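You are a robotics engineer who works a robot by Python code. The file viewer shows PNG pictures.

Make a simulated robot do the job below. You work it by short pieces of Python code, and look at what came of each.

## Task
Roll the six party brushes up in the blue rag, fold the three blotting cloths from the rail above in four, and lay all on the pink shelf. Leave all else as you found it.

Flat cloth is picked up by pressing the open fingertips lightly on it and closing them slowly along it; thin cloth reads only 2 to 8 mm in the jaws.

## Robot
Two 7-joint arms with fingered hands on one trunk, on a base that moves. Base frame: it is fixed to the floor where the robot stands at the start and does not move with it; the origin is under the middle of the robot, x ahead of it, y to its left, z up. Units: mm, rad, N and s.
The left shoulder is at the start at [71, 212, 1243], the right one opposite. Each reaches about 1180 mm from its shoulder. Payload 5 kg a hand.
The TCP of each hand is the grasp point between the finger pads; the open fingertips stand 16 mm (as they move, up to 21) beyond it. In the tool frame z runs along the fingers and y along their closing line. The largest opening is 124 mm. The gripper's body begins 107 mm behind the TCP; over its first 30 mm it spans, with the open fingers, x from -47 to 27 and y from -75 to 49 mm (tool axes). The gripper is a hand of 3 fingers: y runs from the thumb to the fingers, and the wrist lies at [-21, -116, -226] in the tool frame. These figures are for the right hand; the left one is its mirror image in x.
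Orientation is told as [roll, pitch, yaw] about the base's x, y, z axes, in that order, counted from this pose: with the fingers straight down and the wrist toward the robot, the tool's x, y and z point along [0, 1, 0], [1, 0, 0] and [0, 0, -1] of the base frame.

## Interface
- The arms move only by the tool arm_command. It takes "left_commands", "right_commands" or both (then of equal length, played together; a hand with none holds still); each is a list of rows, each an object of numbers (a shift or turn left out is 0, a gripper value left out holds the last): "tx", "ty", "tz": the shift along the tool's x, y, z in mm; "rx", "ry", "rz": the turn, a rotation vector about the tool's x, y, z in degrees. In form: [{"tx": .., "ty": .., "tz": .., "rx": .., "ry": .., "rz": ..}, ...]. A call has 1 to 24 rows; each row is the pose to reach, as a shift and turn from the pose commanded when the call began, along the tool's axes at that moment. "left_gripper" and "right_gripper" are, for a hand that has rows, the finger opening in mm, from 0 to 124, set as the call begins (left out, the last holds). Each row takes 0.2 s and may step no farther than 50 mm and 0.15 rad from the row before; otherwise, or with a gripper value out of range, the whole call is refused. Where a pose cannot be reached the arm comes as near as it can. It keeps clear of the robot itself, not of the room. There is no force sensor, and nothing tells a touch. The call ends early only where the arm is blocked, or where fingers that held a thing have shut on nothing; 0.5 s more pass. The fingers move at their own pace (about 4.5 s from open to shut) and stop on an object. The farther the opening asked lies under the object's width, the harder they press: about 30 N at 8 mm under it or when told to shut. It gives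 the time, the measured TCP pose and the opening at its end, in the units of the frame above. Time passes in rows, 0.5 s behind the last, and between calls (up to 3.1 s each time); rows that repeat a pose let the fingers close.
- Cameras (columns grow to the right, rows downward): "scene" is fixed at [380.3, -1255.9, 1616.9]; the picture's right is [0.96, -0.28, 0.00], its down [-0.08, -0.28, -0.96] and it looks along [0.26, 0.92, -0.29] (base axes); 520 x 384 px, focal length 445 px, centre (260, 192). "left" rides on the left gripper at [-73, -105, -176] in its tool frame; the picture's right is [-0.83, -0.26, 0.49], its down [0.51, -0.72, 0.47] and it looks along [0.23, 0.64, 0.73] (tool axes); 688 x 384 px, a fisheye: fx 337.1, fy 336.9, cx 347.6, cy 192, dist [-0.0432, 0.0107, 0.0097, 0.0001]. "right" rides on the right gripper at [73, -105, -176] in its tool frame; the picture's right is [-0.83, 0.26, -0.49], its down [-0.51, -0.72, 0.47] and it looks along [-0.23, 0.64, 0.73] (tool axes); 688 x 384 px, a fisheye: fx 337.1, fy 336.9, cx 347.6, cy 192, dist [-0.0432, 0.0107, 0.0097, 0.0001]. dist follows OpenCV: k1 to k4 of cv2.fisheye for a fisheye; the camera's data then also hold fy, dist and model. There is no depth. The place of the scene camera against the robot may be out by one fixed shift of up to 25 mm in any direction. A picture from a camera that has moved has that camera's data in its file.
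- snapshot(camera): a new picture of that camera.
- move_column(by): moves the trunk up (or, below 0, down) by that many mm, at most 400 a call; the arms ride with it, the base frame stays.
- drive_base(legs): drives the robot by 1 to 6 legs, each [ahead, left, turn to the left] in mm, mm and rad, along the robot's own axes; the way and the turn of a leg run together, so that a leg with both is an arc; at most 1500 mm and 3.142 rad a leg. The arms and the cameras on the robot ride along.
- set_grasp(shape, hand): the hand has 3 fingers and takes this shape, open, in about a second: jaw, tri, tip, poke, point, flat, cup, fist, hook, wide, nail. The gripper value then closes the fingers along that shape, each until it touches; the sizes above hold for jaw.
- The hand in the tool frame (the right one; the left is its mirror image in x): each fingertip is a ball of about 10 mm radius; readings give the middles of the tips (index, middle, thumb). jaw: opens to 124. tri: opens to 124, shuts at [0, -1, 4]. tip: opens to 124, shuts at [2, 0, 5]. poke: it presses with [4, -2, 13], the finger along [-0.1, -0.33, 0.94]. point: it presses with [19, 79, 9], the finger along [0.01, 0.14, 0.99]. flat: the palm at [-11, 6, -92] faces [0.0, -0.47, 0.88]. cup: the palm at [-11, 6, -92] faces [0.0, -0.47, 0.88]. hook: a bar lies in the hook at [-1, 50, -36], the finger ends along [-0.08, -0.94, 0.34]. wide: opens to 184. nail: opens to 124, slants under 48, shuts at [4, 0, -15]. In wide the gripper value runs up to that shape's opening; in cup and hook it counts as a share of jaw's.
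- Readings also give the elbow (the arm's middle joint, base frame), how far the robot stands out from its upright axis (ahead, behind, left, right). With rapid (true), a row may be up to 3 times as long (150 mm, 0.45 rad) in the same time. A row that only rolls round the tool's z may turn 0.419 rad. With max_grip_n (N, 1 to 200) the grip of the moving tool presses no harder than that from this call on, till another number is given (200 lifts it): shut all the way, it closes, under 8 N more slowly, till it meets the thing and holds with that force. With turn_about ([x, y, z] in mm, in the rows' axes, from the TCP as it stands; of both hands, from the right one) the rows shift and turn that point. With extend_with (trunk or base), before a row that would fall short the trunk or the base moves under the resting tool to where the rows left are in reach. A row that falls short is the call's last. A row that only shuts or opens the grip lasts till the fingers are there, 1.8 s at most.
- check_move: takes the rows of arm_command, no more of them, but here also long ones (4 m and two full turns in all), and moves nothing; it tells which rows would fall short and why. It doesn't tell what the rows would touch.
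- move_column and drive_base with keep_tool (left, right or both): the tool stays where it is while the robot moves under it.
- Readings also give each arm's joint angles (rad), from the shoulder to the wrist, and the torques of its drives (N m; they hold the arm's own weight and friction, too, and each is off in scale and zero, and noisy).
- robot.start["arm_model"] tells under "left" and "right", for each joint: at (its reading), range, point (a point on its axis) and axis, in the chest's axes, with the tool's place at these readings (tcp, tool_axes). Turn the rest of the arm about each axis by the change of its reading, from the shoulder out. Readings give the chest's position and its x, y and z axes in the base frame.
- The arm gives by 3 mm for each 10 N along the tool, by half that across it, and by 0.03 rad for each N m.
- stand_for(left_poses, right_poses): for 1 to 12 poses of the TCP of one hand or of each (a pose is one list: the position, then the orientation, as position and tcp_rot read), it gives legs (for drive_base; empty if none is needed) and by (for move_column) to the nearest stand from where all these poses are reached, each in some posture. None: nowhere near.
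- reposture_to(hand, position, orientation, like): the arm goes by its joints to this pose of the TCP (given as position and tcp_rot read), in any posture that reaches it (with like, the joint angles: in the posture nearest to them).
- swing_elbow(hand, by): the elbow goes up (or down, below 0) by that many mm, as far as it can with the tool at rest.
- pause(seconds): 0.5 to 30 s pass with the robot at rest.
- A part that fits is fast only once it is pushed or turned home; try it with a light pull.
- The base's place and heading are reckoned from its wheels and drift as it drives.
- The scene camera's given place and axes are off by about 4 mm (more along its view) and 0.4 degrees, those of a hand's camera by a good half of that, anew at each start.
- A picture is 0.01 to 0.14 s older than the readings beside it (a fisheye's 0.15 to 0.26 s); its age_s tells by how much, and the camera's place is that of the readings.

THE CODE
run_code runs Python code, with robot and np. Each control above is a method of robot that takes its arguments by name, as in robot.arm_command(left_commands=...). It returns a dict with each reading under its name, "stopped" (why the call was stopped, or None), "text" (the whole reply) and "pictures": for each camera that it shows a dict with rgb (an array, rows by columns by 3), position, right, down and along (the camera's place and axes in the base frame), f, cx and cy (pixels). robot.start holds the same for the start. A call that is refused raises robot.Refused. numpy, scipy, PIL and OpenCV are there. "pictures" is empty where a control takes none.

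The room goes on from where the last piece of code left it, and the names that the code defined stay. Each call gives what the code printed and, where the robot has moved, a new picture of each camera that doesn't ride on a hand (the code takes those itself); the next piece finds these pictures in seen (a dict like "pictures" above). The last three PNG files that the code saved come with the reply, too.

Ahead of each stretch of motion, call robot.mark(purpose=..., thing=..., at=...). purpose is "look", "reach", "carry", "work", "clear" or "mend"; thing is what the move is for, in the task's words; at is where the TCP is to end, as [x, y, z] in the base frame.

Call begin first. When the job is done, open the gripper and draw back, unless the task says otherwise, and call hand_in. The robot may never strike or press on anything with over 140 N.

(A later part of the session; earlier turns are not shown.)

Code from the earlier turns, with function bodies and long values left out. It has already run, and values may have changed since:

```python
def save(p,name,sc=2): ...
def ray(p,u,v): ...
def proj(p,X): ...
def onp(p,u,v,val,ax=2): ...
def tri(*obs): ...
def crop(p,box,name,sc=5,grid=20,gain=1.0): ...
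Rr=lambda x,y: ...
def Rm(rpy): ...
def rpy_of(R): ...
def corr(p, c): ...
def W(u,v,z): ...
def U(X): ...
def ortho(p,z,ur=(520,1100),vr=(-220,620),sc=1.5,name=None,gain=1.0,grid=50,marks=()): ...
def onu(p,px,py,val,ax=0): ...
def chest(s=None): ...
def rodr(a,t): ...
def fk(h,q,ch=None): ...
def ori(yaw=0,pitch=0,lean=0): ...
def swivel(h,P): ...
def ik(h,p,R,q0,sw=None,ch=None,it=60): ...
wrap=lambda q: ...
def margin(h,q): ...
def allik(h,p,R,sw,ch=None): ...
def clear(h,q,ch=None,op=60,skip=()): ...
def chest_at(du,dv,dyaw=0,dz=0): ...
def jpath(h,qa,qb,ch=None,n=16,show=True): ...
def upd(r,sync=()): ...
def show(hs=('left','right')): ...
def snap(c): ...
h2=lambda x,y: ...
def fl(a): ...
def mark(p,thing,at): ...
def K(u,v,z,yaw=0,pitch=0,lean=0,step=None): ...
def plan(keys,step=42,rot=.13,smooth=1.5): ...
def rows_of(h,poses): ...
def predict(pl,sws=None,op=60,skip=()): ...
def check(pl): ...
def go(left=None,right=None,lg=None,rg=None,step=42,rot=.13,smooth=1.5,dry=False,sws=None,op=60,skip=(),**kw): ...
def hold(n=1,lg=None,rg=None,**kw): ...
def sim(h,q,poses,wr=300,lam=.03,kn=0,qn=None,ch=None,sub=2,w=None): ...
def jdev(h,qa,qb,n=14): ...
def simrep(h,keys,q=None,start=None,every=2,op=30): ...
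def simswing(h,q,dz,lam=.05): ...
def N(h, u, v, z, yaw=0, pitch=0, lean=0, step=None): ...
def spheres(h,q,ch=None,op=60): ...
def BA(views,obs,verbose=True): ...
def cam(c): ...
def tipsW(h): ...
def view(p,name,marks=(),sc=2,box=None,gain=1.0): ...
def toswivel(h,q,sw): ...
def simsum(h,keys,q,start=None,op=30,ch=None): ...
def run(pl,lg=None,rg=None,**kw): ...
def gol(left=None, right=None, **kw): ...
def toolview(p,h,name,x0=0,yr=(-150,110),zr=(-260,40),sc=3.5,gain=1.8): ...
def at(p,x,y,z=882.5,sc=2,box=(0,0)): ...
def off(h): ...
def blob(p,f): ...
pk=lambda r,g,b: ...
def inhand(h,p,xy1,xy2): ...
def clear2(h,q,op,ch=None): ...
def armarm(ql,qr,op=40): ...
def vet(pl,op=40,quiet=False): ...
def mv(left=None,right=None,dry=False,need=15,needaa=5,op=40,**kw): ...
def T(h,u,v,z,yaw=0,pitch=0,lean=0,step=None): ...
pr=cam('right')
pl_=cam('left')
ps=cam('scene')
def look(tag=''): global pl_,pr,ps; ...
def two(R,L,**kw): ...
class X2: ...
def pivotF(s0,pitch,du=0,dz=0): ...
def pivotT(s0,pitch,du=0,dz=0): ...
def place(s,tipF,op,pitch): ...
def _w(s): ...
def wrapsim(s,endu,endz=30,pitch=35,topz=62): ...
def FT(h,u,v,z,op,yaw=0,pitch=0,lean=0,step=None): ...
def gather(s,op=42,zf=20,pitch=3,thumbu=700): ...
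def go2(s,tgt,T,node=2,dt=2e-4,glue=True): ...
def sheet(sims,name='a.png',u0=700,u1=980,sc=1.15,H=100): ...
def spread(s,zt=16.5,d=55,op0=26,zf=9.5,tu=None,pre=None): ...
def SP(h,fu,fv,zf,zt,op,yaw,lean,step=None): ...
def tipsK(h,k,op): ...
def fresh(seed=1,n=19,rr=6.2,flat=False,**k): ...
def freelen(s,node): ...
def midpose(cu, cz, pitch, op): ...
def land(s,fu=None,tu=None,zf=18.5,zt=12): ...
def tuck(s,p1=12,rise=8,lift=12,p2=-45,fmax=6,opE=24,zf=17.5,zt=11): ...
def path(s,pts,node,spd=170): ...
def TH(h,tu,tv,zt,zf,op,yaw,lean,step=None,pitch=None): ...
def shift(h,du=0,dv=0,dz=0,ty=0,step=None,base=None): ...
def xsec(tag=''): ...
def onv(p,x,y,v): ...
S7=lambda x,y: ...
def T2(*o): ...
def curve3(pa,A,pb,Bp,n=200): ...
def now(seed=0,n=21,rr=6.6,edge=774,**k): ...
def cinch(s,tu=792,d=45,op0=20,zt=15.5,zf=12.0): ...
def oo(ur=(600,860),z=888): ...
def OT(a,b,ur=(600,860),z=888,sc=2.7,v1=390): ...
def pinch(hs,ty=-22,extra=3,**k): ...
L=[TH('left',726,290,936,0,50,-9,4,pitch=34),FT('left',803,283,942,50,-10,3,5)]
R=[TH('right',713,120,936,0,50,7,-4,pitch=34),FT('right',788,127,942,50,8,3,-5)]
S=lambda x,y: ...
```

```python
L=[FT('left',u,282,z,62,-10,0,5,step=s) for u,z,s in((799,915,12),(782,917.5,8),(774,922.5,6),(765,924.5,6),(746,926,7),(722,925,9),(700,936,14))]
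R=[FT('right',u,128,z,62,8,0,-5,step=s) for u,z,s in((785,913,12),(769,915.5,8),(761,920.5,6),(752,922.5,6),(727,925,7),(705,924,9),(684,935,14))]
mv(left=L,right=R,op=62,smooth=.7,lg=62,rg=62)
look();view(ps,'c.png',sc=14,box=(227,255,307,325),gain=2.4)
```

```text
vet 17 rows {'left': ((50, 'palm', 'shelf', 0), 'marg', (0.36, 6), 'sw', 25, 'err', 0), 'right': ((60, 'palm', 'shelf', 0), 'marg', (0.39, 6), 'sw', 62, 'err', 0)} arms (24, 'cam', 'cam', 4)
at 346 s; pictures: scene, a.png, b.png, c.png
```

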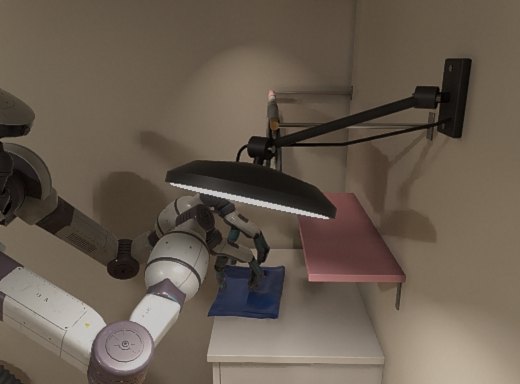

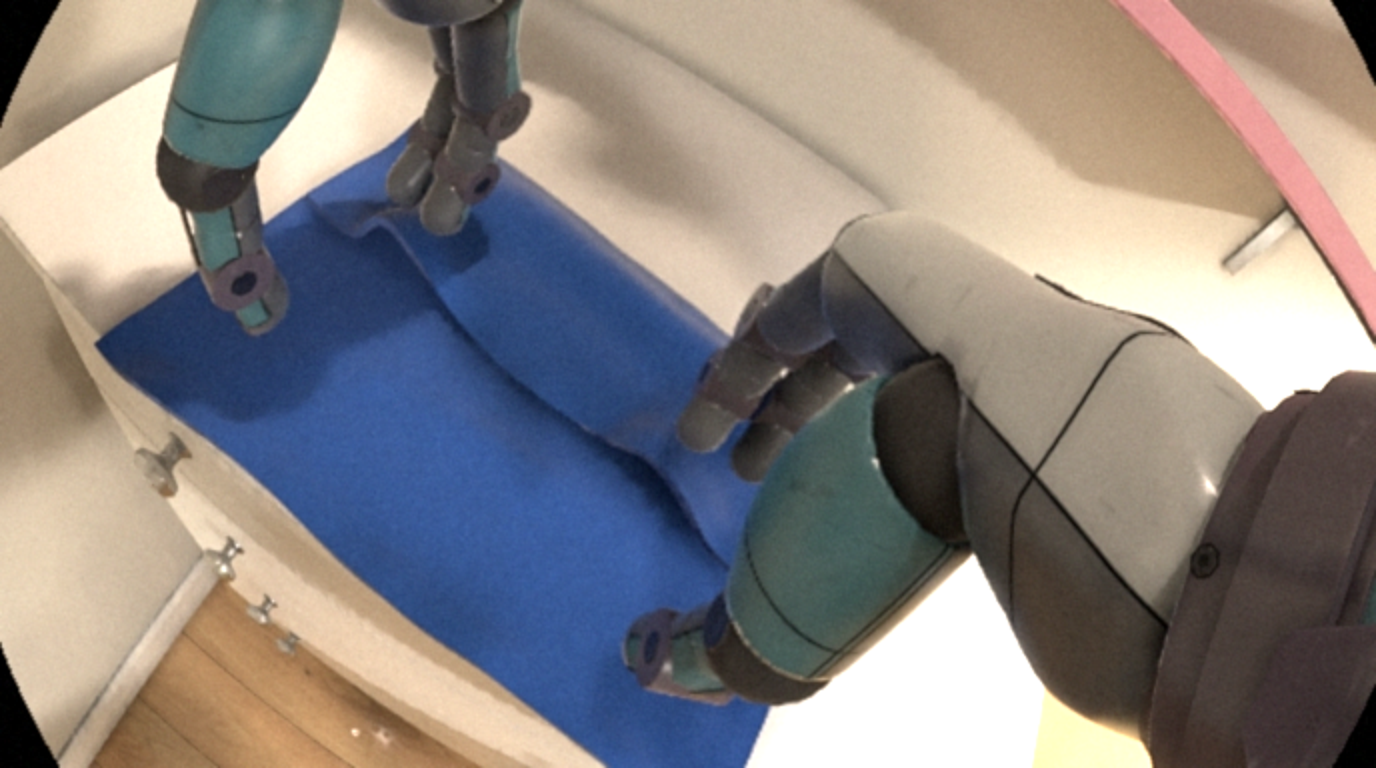

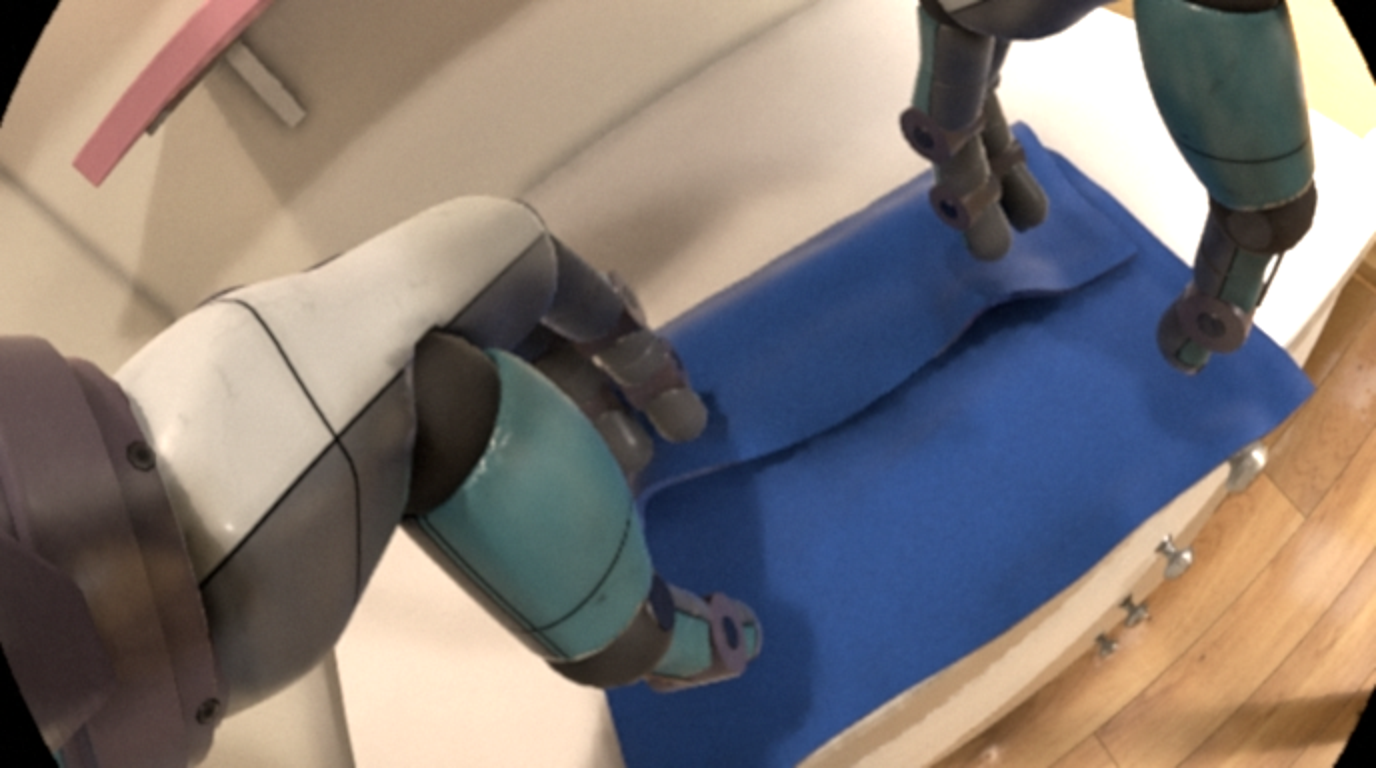

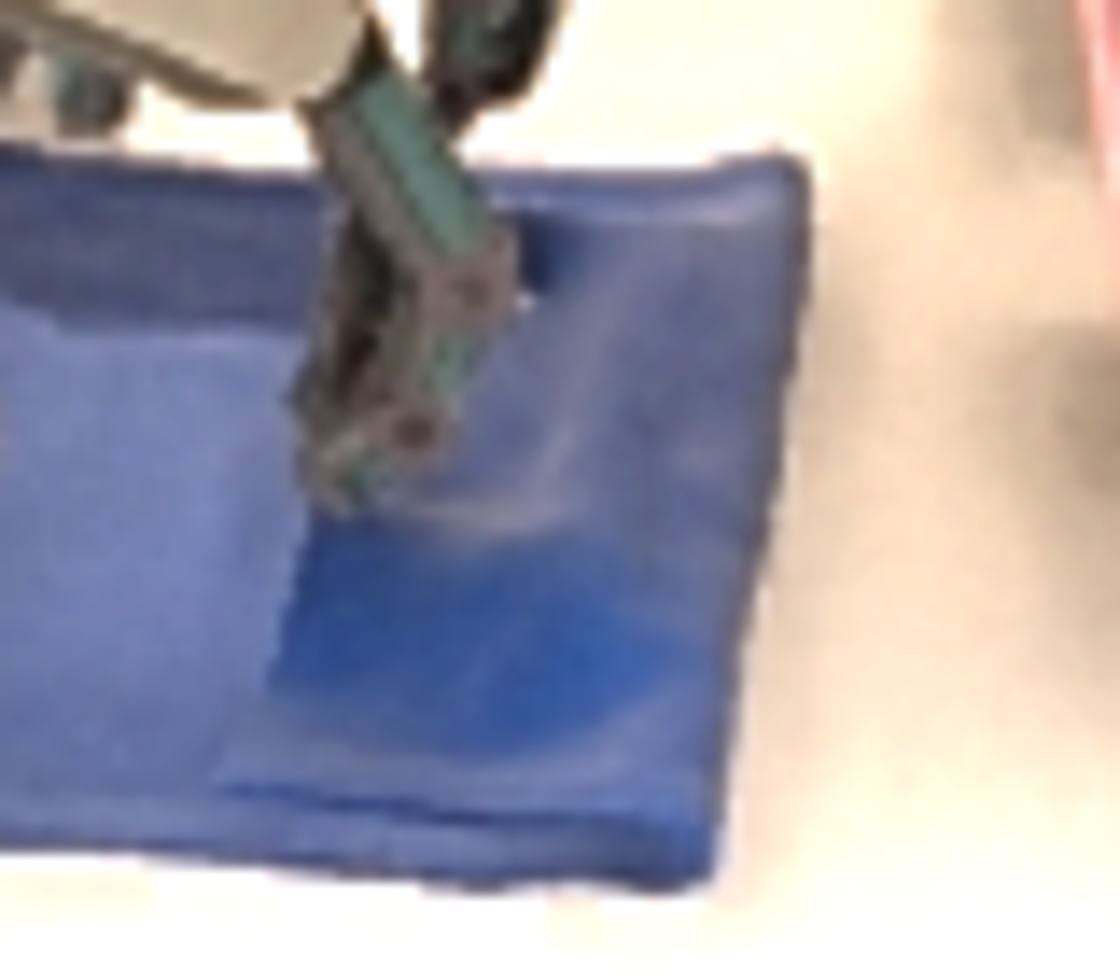

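```python
oo(ur=(540,820),z=880)
print(tipsW('left'),tipsW('right'))
curve3(pr,[(392,226),(430,285),(490,358),(570,420),(645,460),(690,520)],pl_,[(648,490),(720,465),(800,440),(880,398),(950,350),(990,305),(1050,291),(1135,258)]);
print('near edge')
curve3(pr,[(130,380),(200,432),(290,505),(380,592),(480,672),(560,730)],pl_,[(800,765),(900,695),(1000,630),(1100,560),(1200,478),(1314,388)]);None
```

```text
[[697.92483259 269.8099954  937.24441822]
 [703.6932597  294.29674835 935.20378634]
 [618.76088651 293.58070287 937.59528451]] [[683.15932393 139.94821334 936.76188261]
 [684.49663054 116.39169463 935.98597211]
 [602.20715487 119.42174539 936.98646518]]
(392, 226) [717. 307. 886.] 0.4
(430, 285) [689. 261. 906.] 0.0
(490, 358) [661. 215. 931.] 0.0
(570, 420) [667. 180. 917.] 0.0
(645, 460) [681. 147. 902.] 0.0
(690, 520) [676. 118. 891.] 0.0
near edge
(130, 380) [ 547.  208. 1069.] 4.6
(200, 432) [578. 286. 908.] 0.0
(290, 505) [569. 223. 961.] 0.0
(380, 592) [570. 195. 940.] 0.0
(480, 672) [568. 160. 940.] 0.0
(560, 730) [575. 121. 875.] 1.2
at 346 s; pictures: a.png, b.png
```

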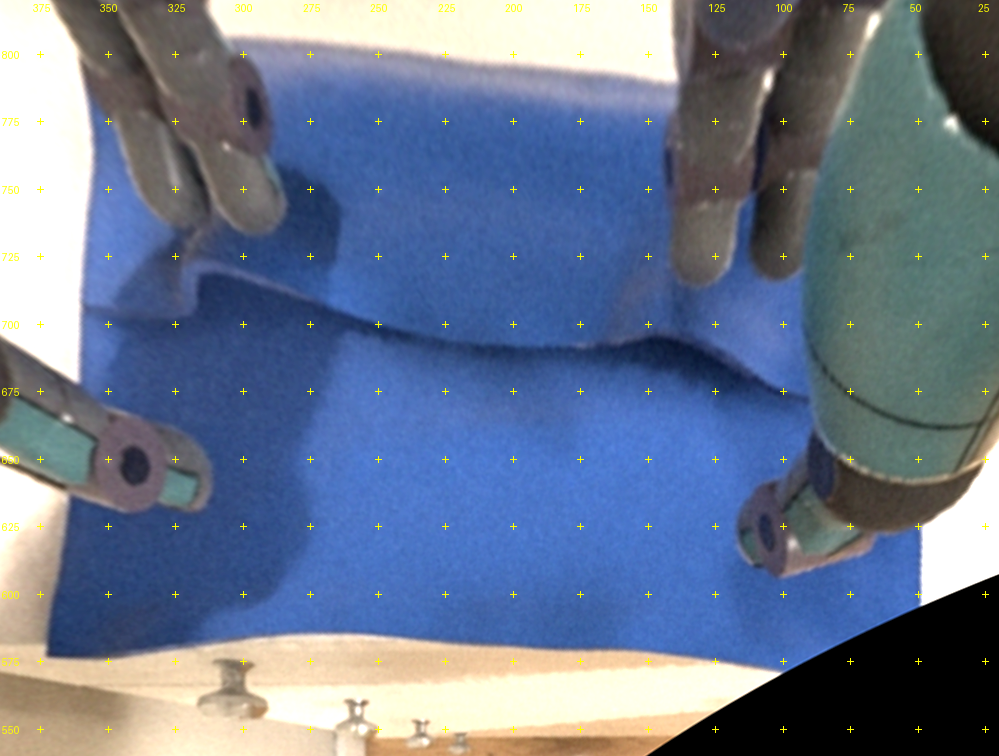

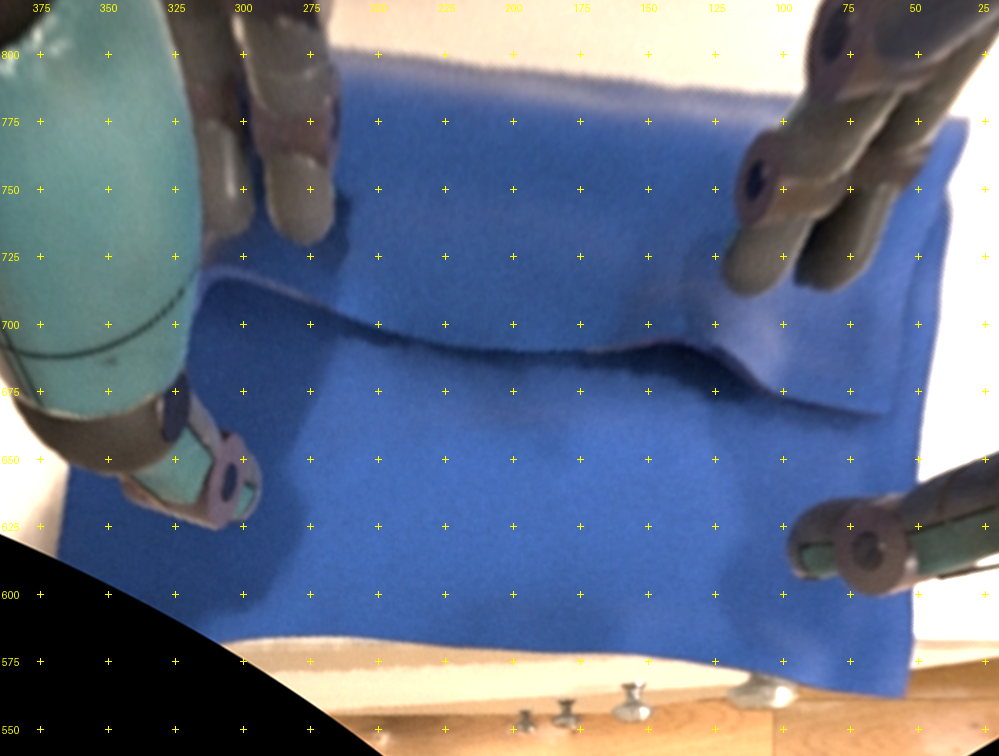

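```python
S=lambda x,y:(227+x/14-.5,255+y/14-.5)
print([U(onp(ps,*S(x,y),z)).round().astype(int).tolist() for x,y,z in((220,775,884),(268,695,888),(290,600,896),(310,525,900))])
print(U(pr['position']),U(pl_['position']))
view(pl_,'b.png',sc=6,box=(310,110,580,270),gain=2.6);view(pr,'a.png',sc=6,box=(140,80,390,290),gain=2.6)
```

```text
[[664, 72, 884], [673, 98, 888], [677, 123, 896], [680, 149, 900]]
[ 534.2519868   168.35908365 1125.17689578] [ 544.88535411  248.89066376 1121.65829288]
at 346 s; pictures: b.png, a.png
```

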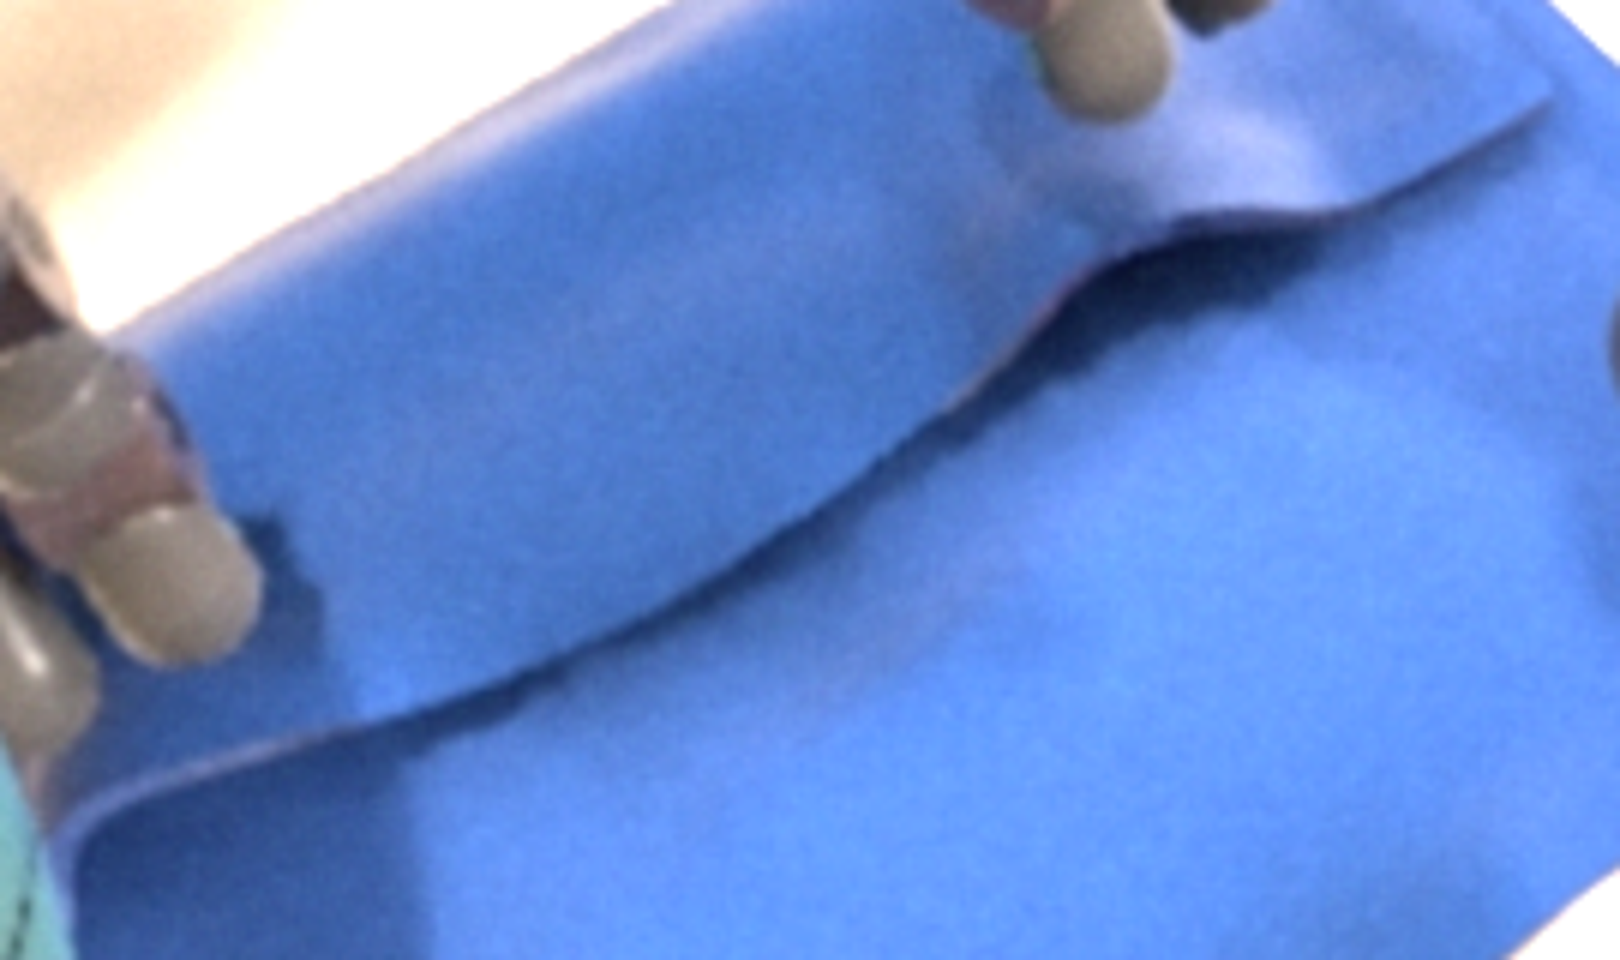

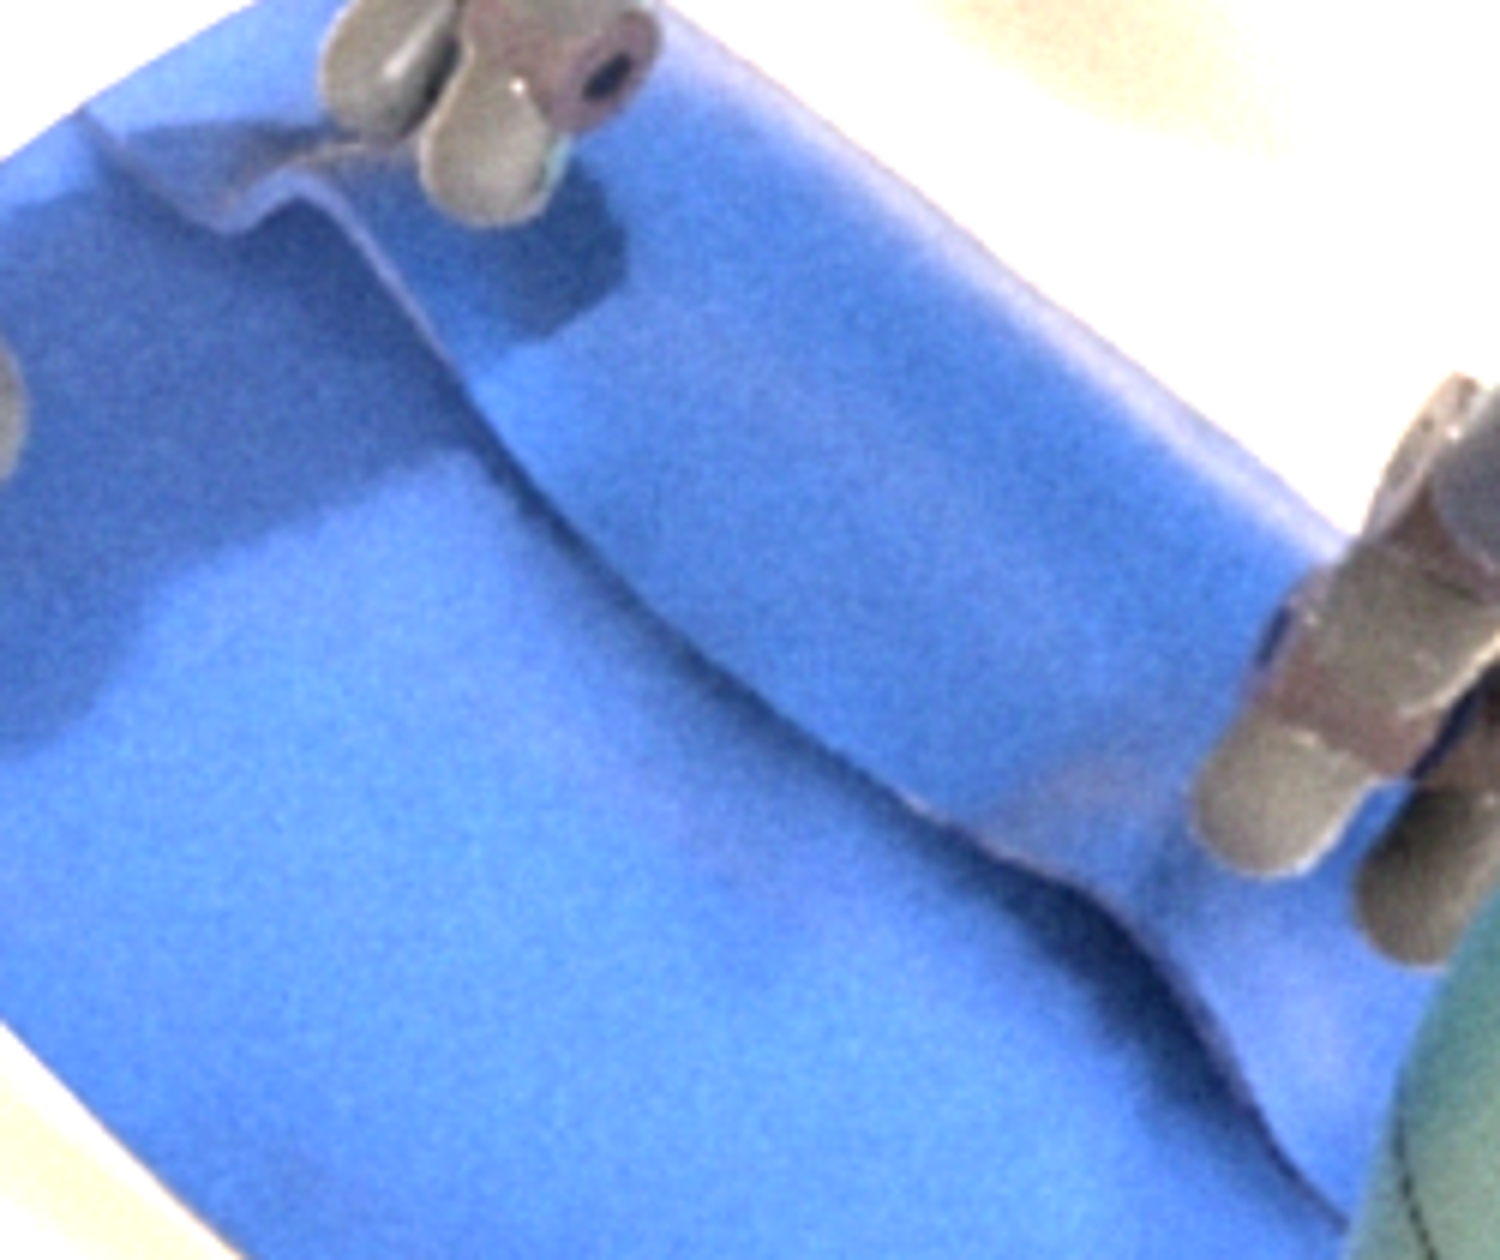

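```python
mark('work','blue rag round the party brushes',(755,188,908))
R=[FT('right',745,165,936,62,0,-3,-2,step=30),FT('right',772,185,920,62,-6,-4,0,step=16),FT('right',772.5,185,906.5,62,-6,-4,0,step=6),FT('right',783.5,184,905.7,62,-6,-4,0,step=4),FT('right',795.5,183,902.9,62,-6,-4,0,step=4),FT('right',797,183,926,62,-6,-2,0,step=12)]
l0=TH('left',585,322,935,0,62,-10,5,pitch=8,step=30)
L=[l0]*6
mv(left=L,right=R,op=62,smooth=.6)
look();oo(ur=(540,820),z=880);view(ps,'c.png',sc=14,box=(227,255,307,325),gain=2.4)
```

```text
vet 16 rows {'left': ((69, 'elbow', 'leftwall', 3), 'marg', (0.38, 6), 'sw', 25, 'err', 0), 'right': ((58, 'palm', 'shelf', 15), 'marg', (0.31, 6), 'sw', 61, 'err', 0)} arms (10, 'palm', 'cam', 7)
at 350 s; pictures: scene, a.png, b.png, c.png
```

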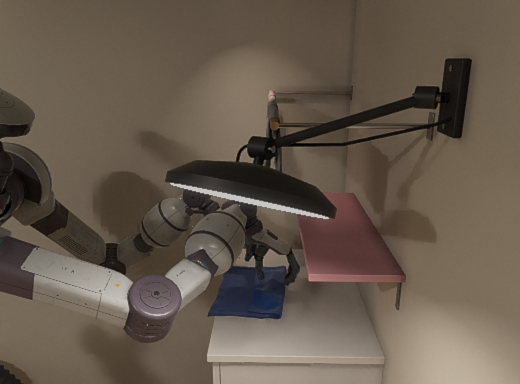

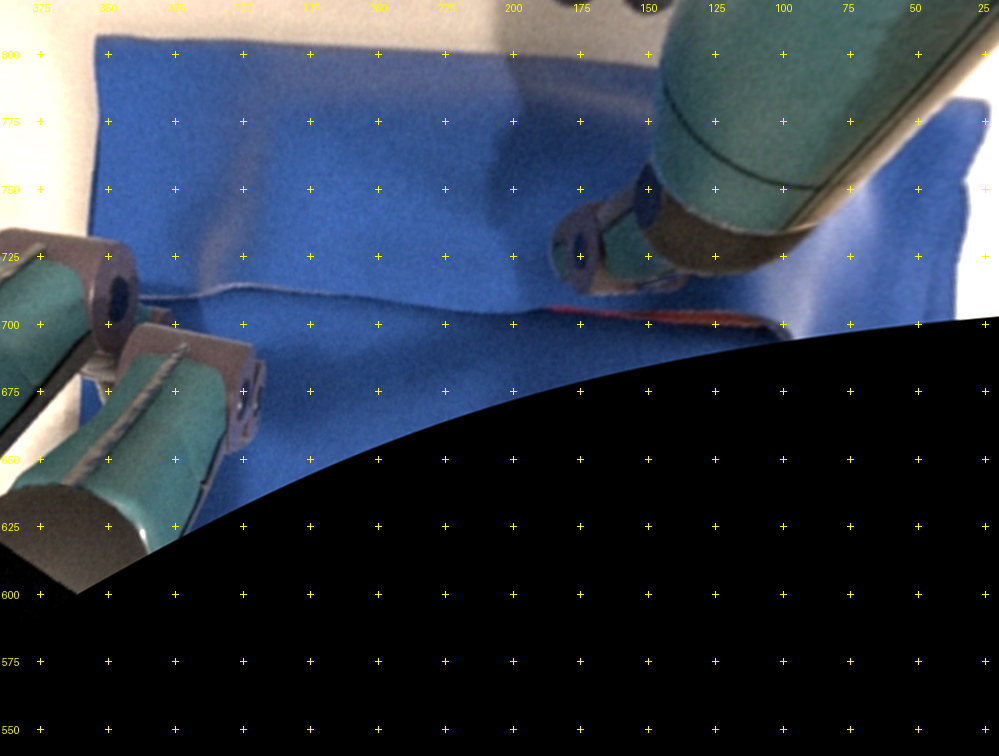

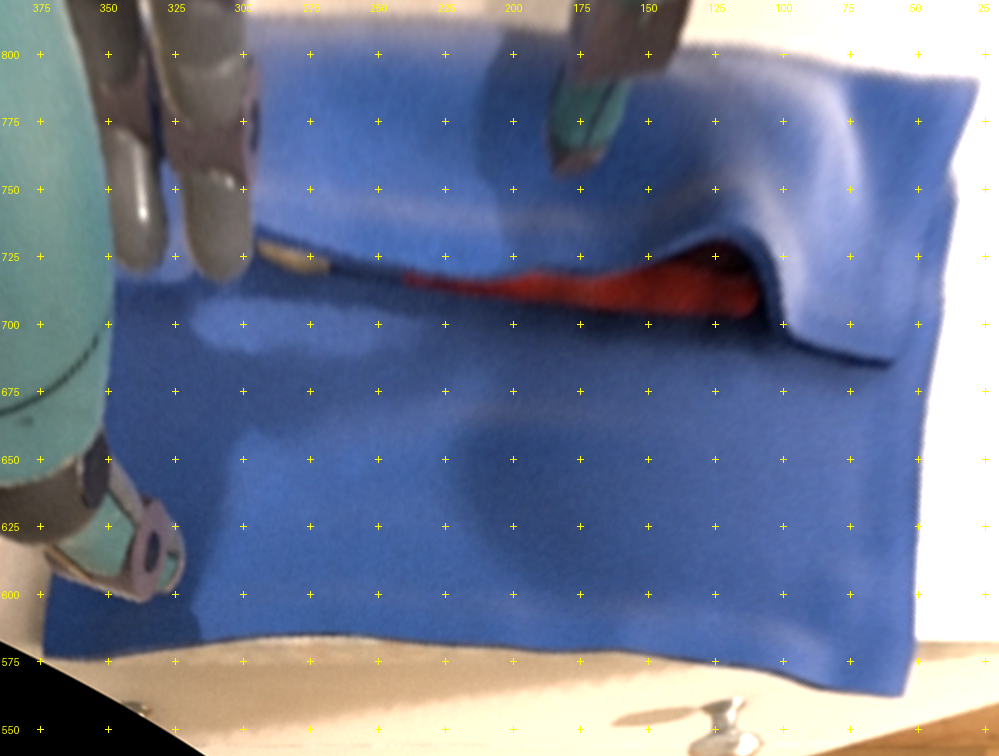

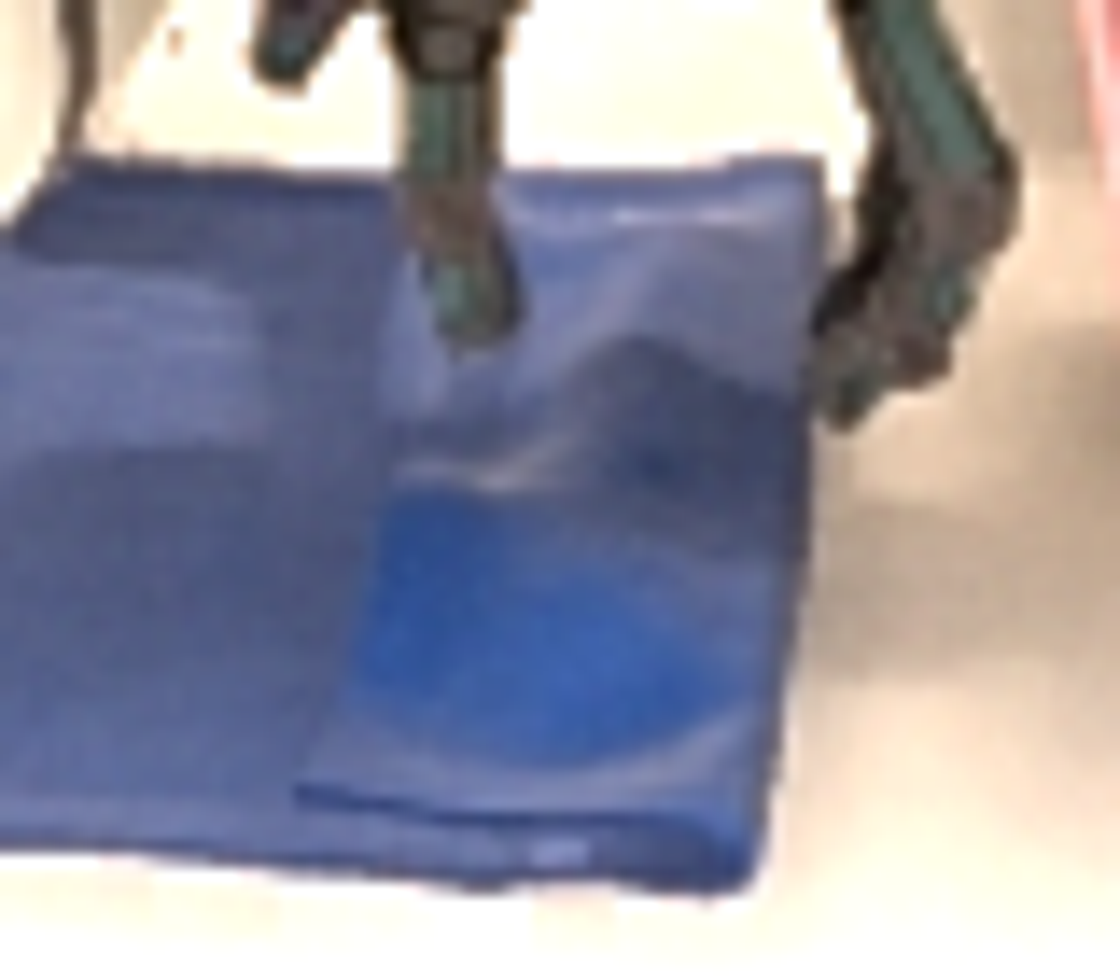

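```python
view(pl_,'b.png',gain=1.5)
Lk=[FT('left',613,286,904,30,-9,25,2,step=25),FT('left',613,286,891.7,30,-9,25,2,step=6),FT('left',584,287,891.7,30,-9,55,0,step=7)]
Rk=[FT('right',604,124,902,30,8,25,-2,step=25),FT('right',604,124,889.7,30,8,25,-2,step=6),FT('right',584,123,889.7,30,8,55,0,step=7)]
L=[TH('left',575,318,925,0,45,-9,3,pitch=14)]+Lk
R=[K(690,125,950,4,8,-4)]+Rk
for h,ks in(('left',Lk),('right',Rk)): print([tipsK(h,k,30).tolist() for k in ks[1:]])
pl,Q=mv(left=L,right=R,op=30,smooth=.8,dry=True)
print(Q['left'][-1].round(2),Q['right'][-1].round(2))
```

```text
[[[610.8, 273.9, 891.9], [615.1, 298.0, 891.2], [566.9, 289.5, 872.7]], [[582.0, 274.9, 891.5], [586.0, 299.0, 891.6], [553.5, 288.0, 852.1]]]
[[[602.0, 136.1, 889.9], [605.9, 112.0, 889.2], [557.9, 121.3, 870.7]], [[582.3, 135.2, 889.5], [585.8, 110.9, 889.6], [553.5, 122.5, 850.1]]]
 vet 15 rows {'left': ((70, 'elbow', 'leftwall', 0), 'marg', (0.35, 4), 'sw', 29, 'err', 0), 'right': ((67, 'palm', 'shelf', 0), 'marg', (0.36, 4), 'sw', 69, 'err', 0)} arms (22, 'cam', 'cam', 14)
 check: every row is in reach
left fingertips at the last pose, as now bent (base frame): [[645.0, 87.0, 905.0], [656.0, 109.0, 906.0], [605.0, 116.0, 839.0]]
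right fingertips at the last pose, as now bent (base frame): [[606.0, -43.0, 903.0], [602.0, -67.0, 903.0], [556.0, -44.0, 837.0]]
[ 0.29  0.39 -0.03  2.12  0.72 -0.3  -0.3 ] [ 1.31  0.49 -1.64  2.07 -0.8  -1.64  1.61]
at 350 s; pictures: scene, b.png
```

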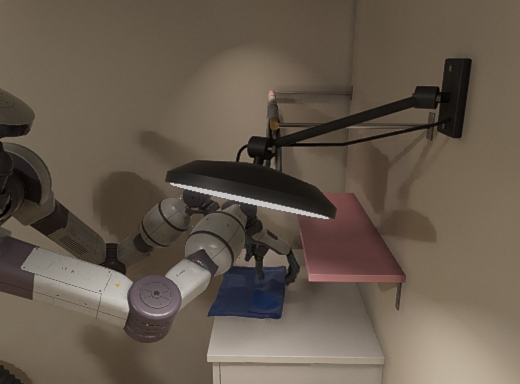

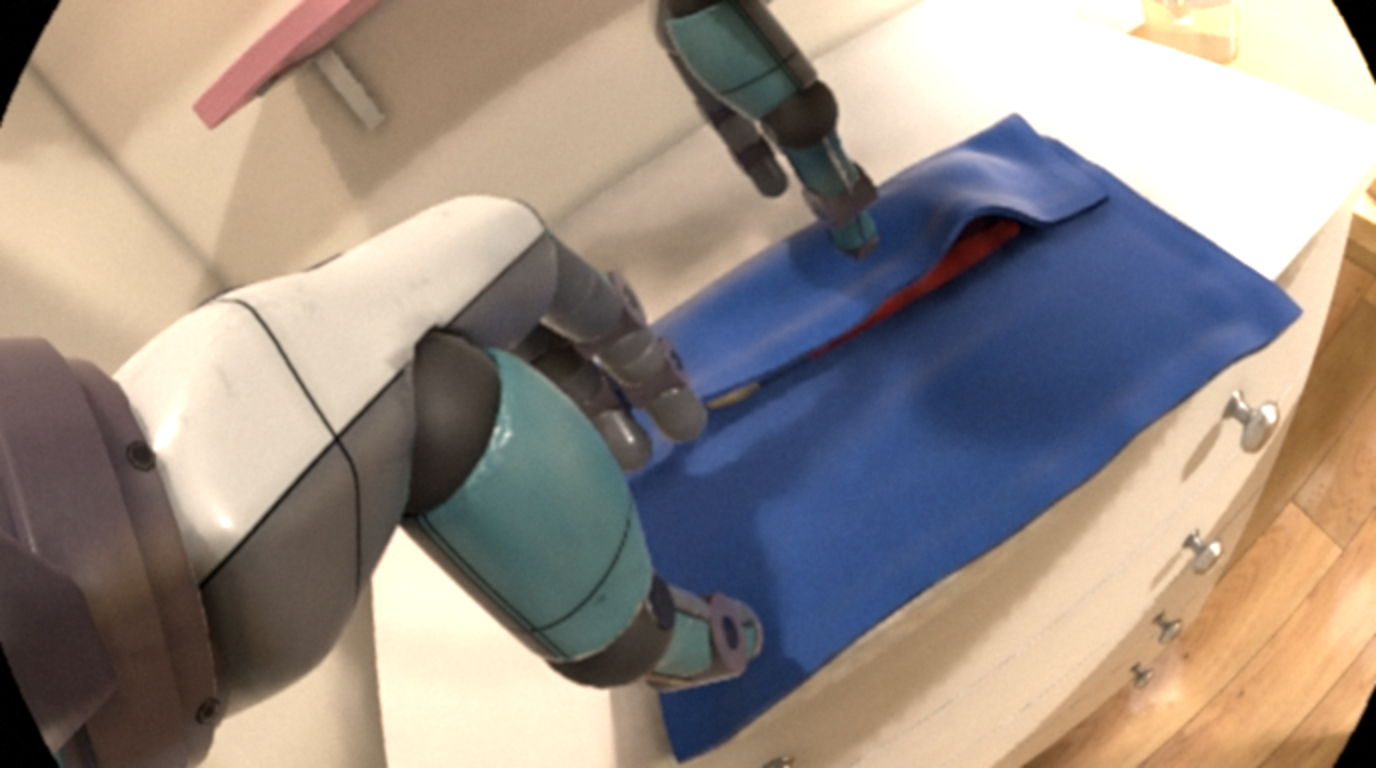

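```python
import inspect
look()
show()
print(L);print(R)
```

```text
left tcp [625.8 316.  943.4] ypl [-10.1   7.9   5. ] w 60.2 q [ 0.92  0.43 -0.09  1.97  0.68 -1.54  0.04] sw 25 elb [149. 419. 867.] (69, 'elbow', 'leftwall')
right tcp [757.5 191.3 932.9] ypl [-5.9 -2.4 -0.2] w 61.8 q [ 1.63  0.2  -1.14  1.42  0.52 -1.65  1.24] sw 60 elb [ 479. -217. 1067.] (57, 'palm', 'shelf')
t 349.8 stopped None base [-78.3, -7.9, -0.133] chest [-25.6, -17.2, 1252.9] [-438.0, 126.0]
[(array([671.17061553, 120.75713993, 935.93883268]), array([[ 0.45148394,  0.87097947,  0.19379632],
       [ 0.89083304, -0.42763133, -0.15345337],
       [-0.05078135,  0.2419219 , -0.96896597]]), None), (array([646.53036474, 100.05799494, 898.47597497]), array([[ 0.45369369,  0.81354113,  0.36374836],
       [ 0.8905962 , -0.3994304 , -0.21747129],
       [-0.03162969,  0.42261826, -0.90575569]]), 25), (array([646.53036474, 100.05799494, 886.17597497]), array([[ 0.45369369,  0.81354113,  0.36374836],
       [ 0.8905962 , -0.3994304 , -0.21747129],
       [-0.03162969,  0.42261826, -0.90575569]]), 6), (array([624.54939658, 106.69181898, 874.61337238]), array([[ 0.44072268,  0.51486705,  0.73530636],
       [ 0.89764331, -0.25278814, -0.36101888],
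       [ 0.        ,  0.81915204, -0.57357644]]), 7)]
[(array([696.17916358, -84.02126041, 950.        ]), array([[ 0.21749334,  0.96430107,  0.15106323],
       [ 0.97361436, -0.22528715,  0.03634239],
       [ 0.06907761,  0.1391731 , -0.98785583]]), None), (array([590.13757669, -52.1582908 , 896.47597497]), array([[ 0.14436133,  0.89477539,  0.42253615],
       [ 0.9890194 , -0.14412078, -0.03270827],
       [ 0.03162969,  0.42261826, -0.90575569]]), 25), (array([590.13757669, -52.1582908 , 884.17597497]), array([[ 0.14436133,  0.89477539,  0.42253615],
       [ 0.9890194 , -0.14412078, -0.03270827],
       [ 0.03162969,  0.42261826, -0.90575569]]), 6), (array([576.8276703 , -48.0120077 , 872.61337238]), array([[ 0.15901969,  0.56627791,  0.80872867],
       [ 0.98727541, -0.09120995, -0.1302613 ],
       [ 0.        ,  0.81915204, -0.57357644]]), 7)]
at 350 s; pictures: a.png, b.png, c.png
```

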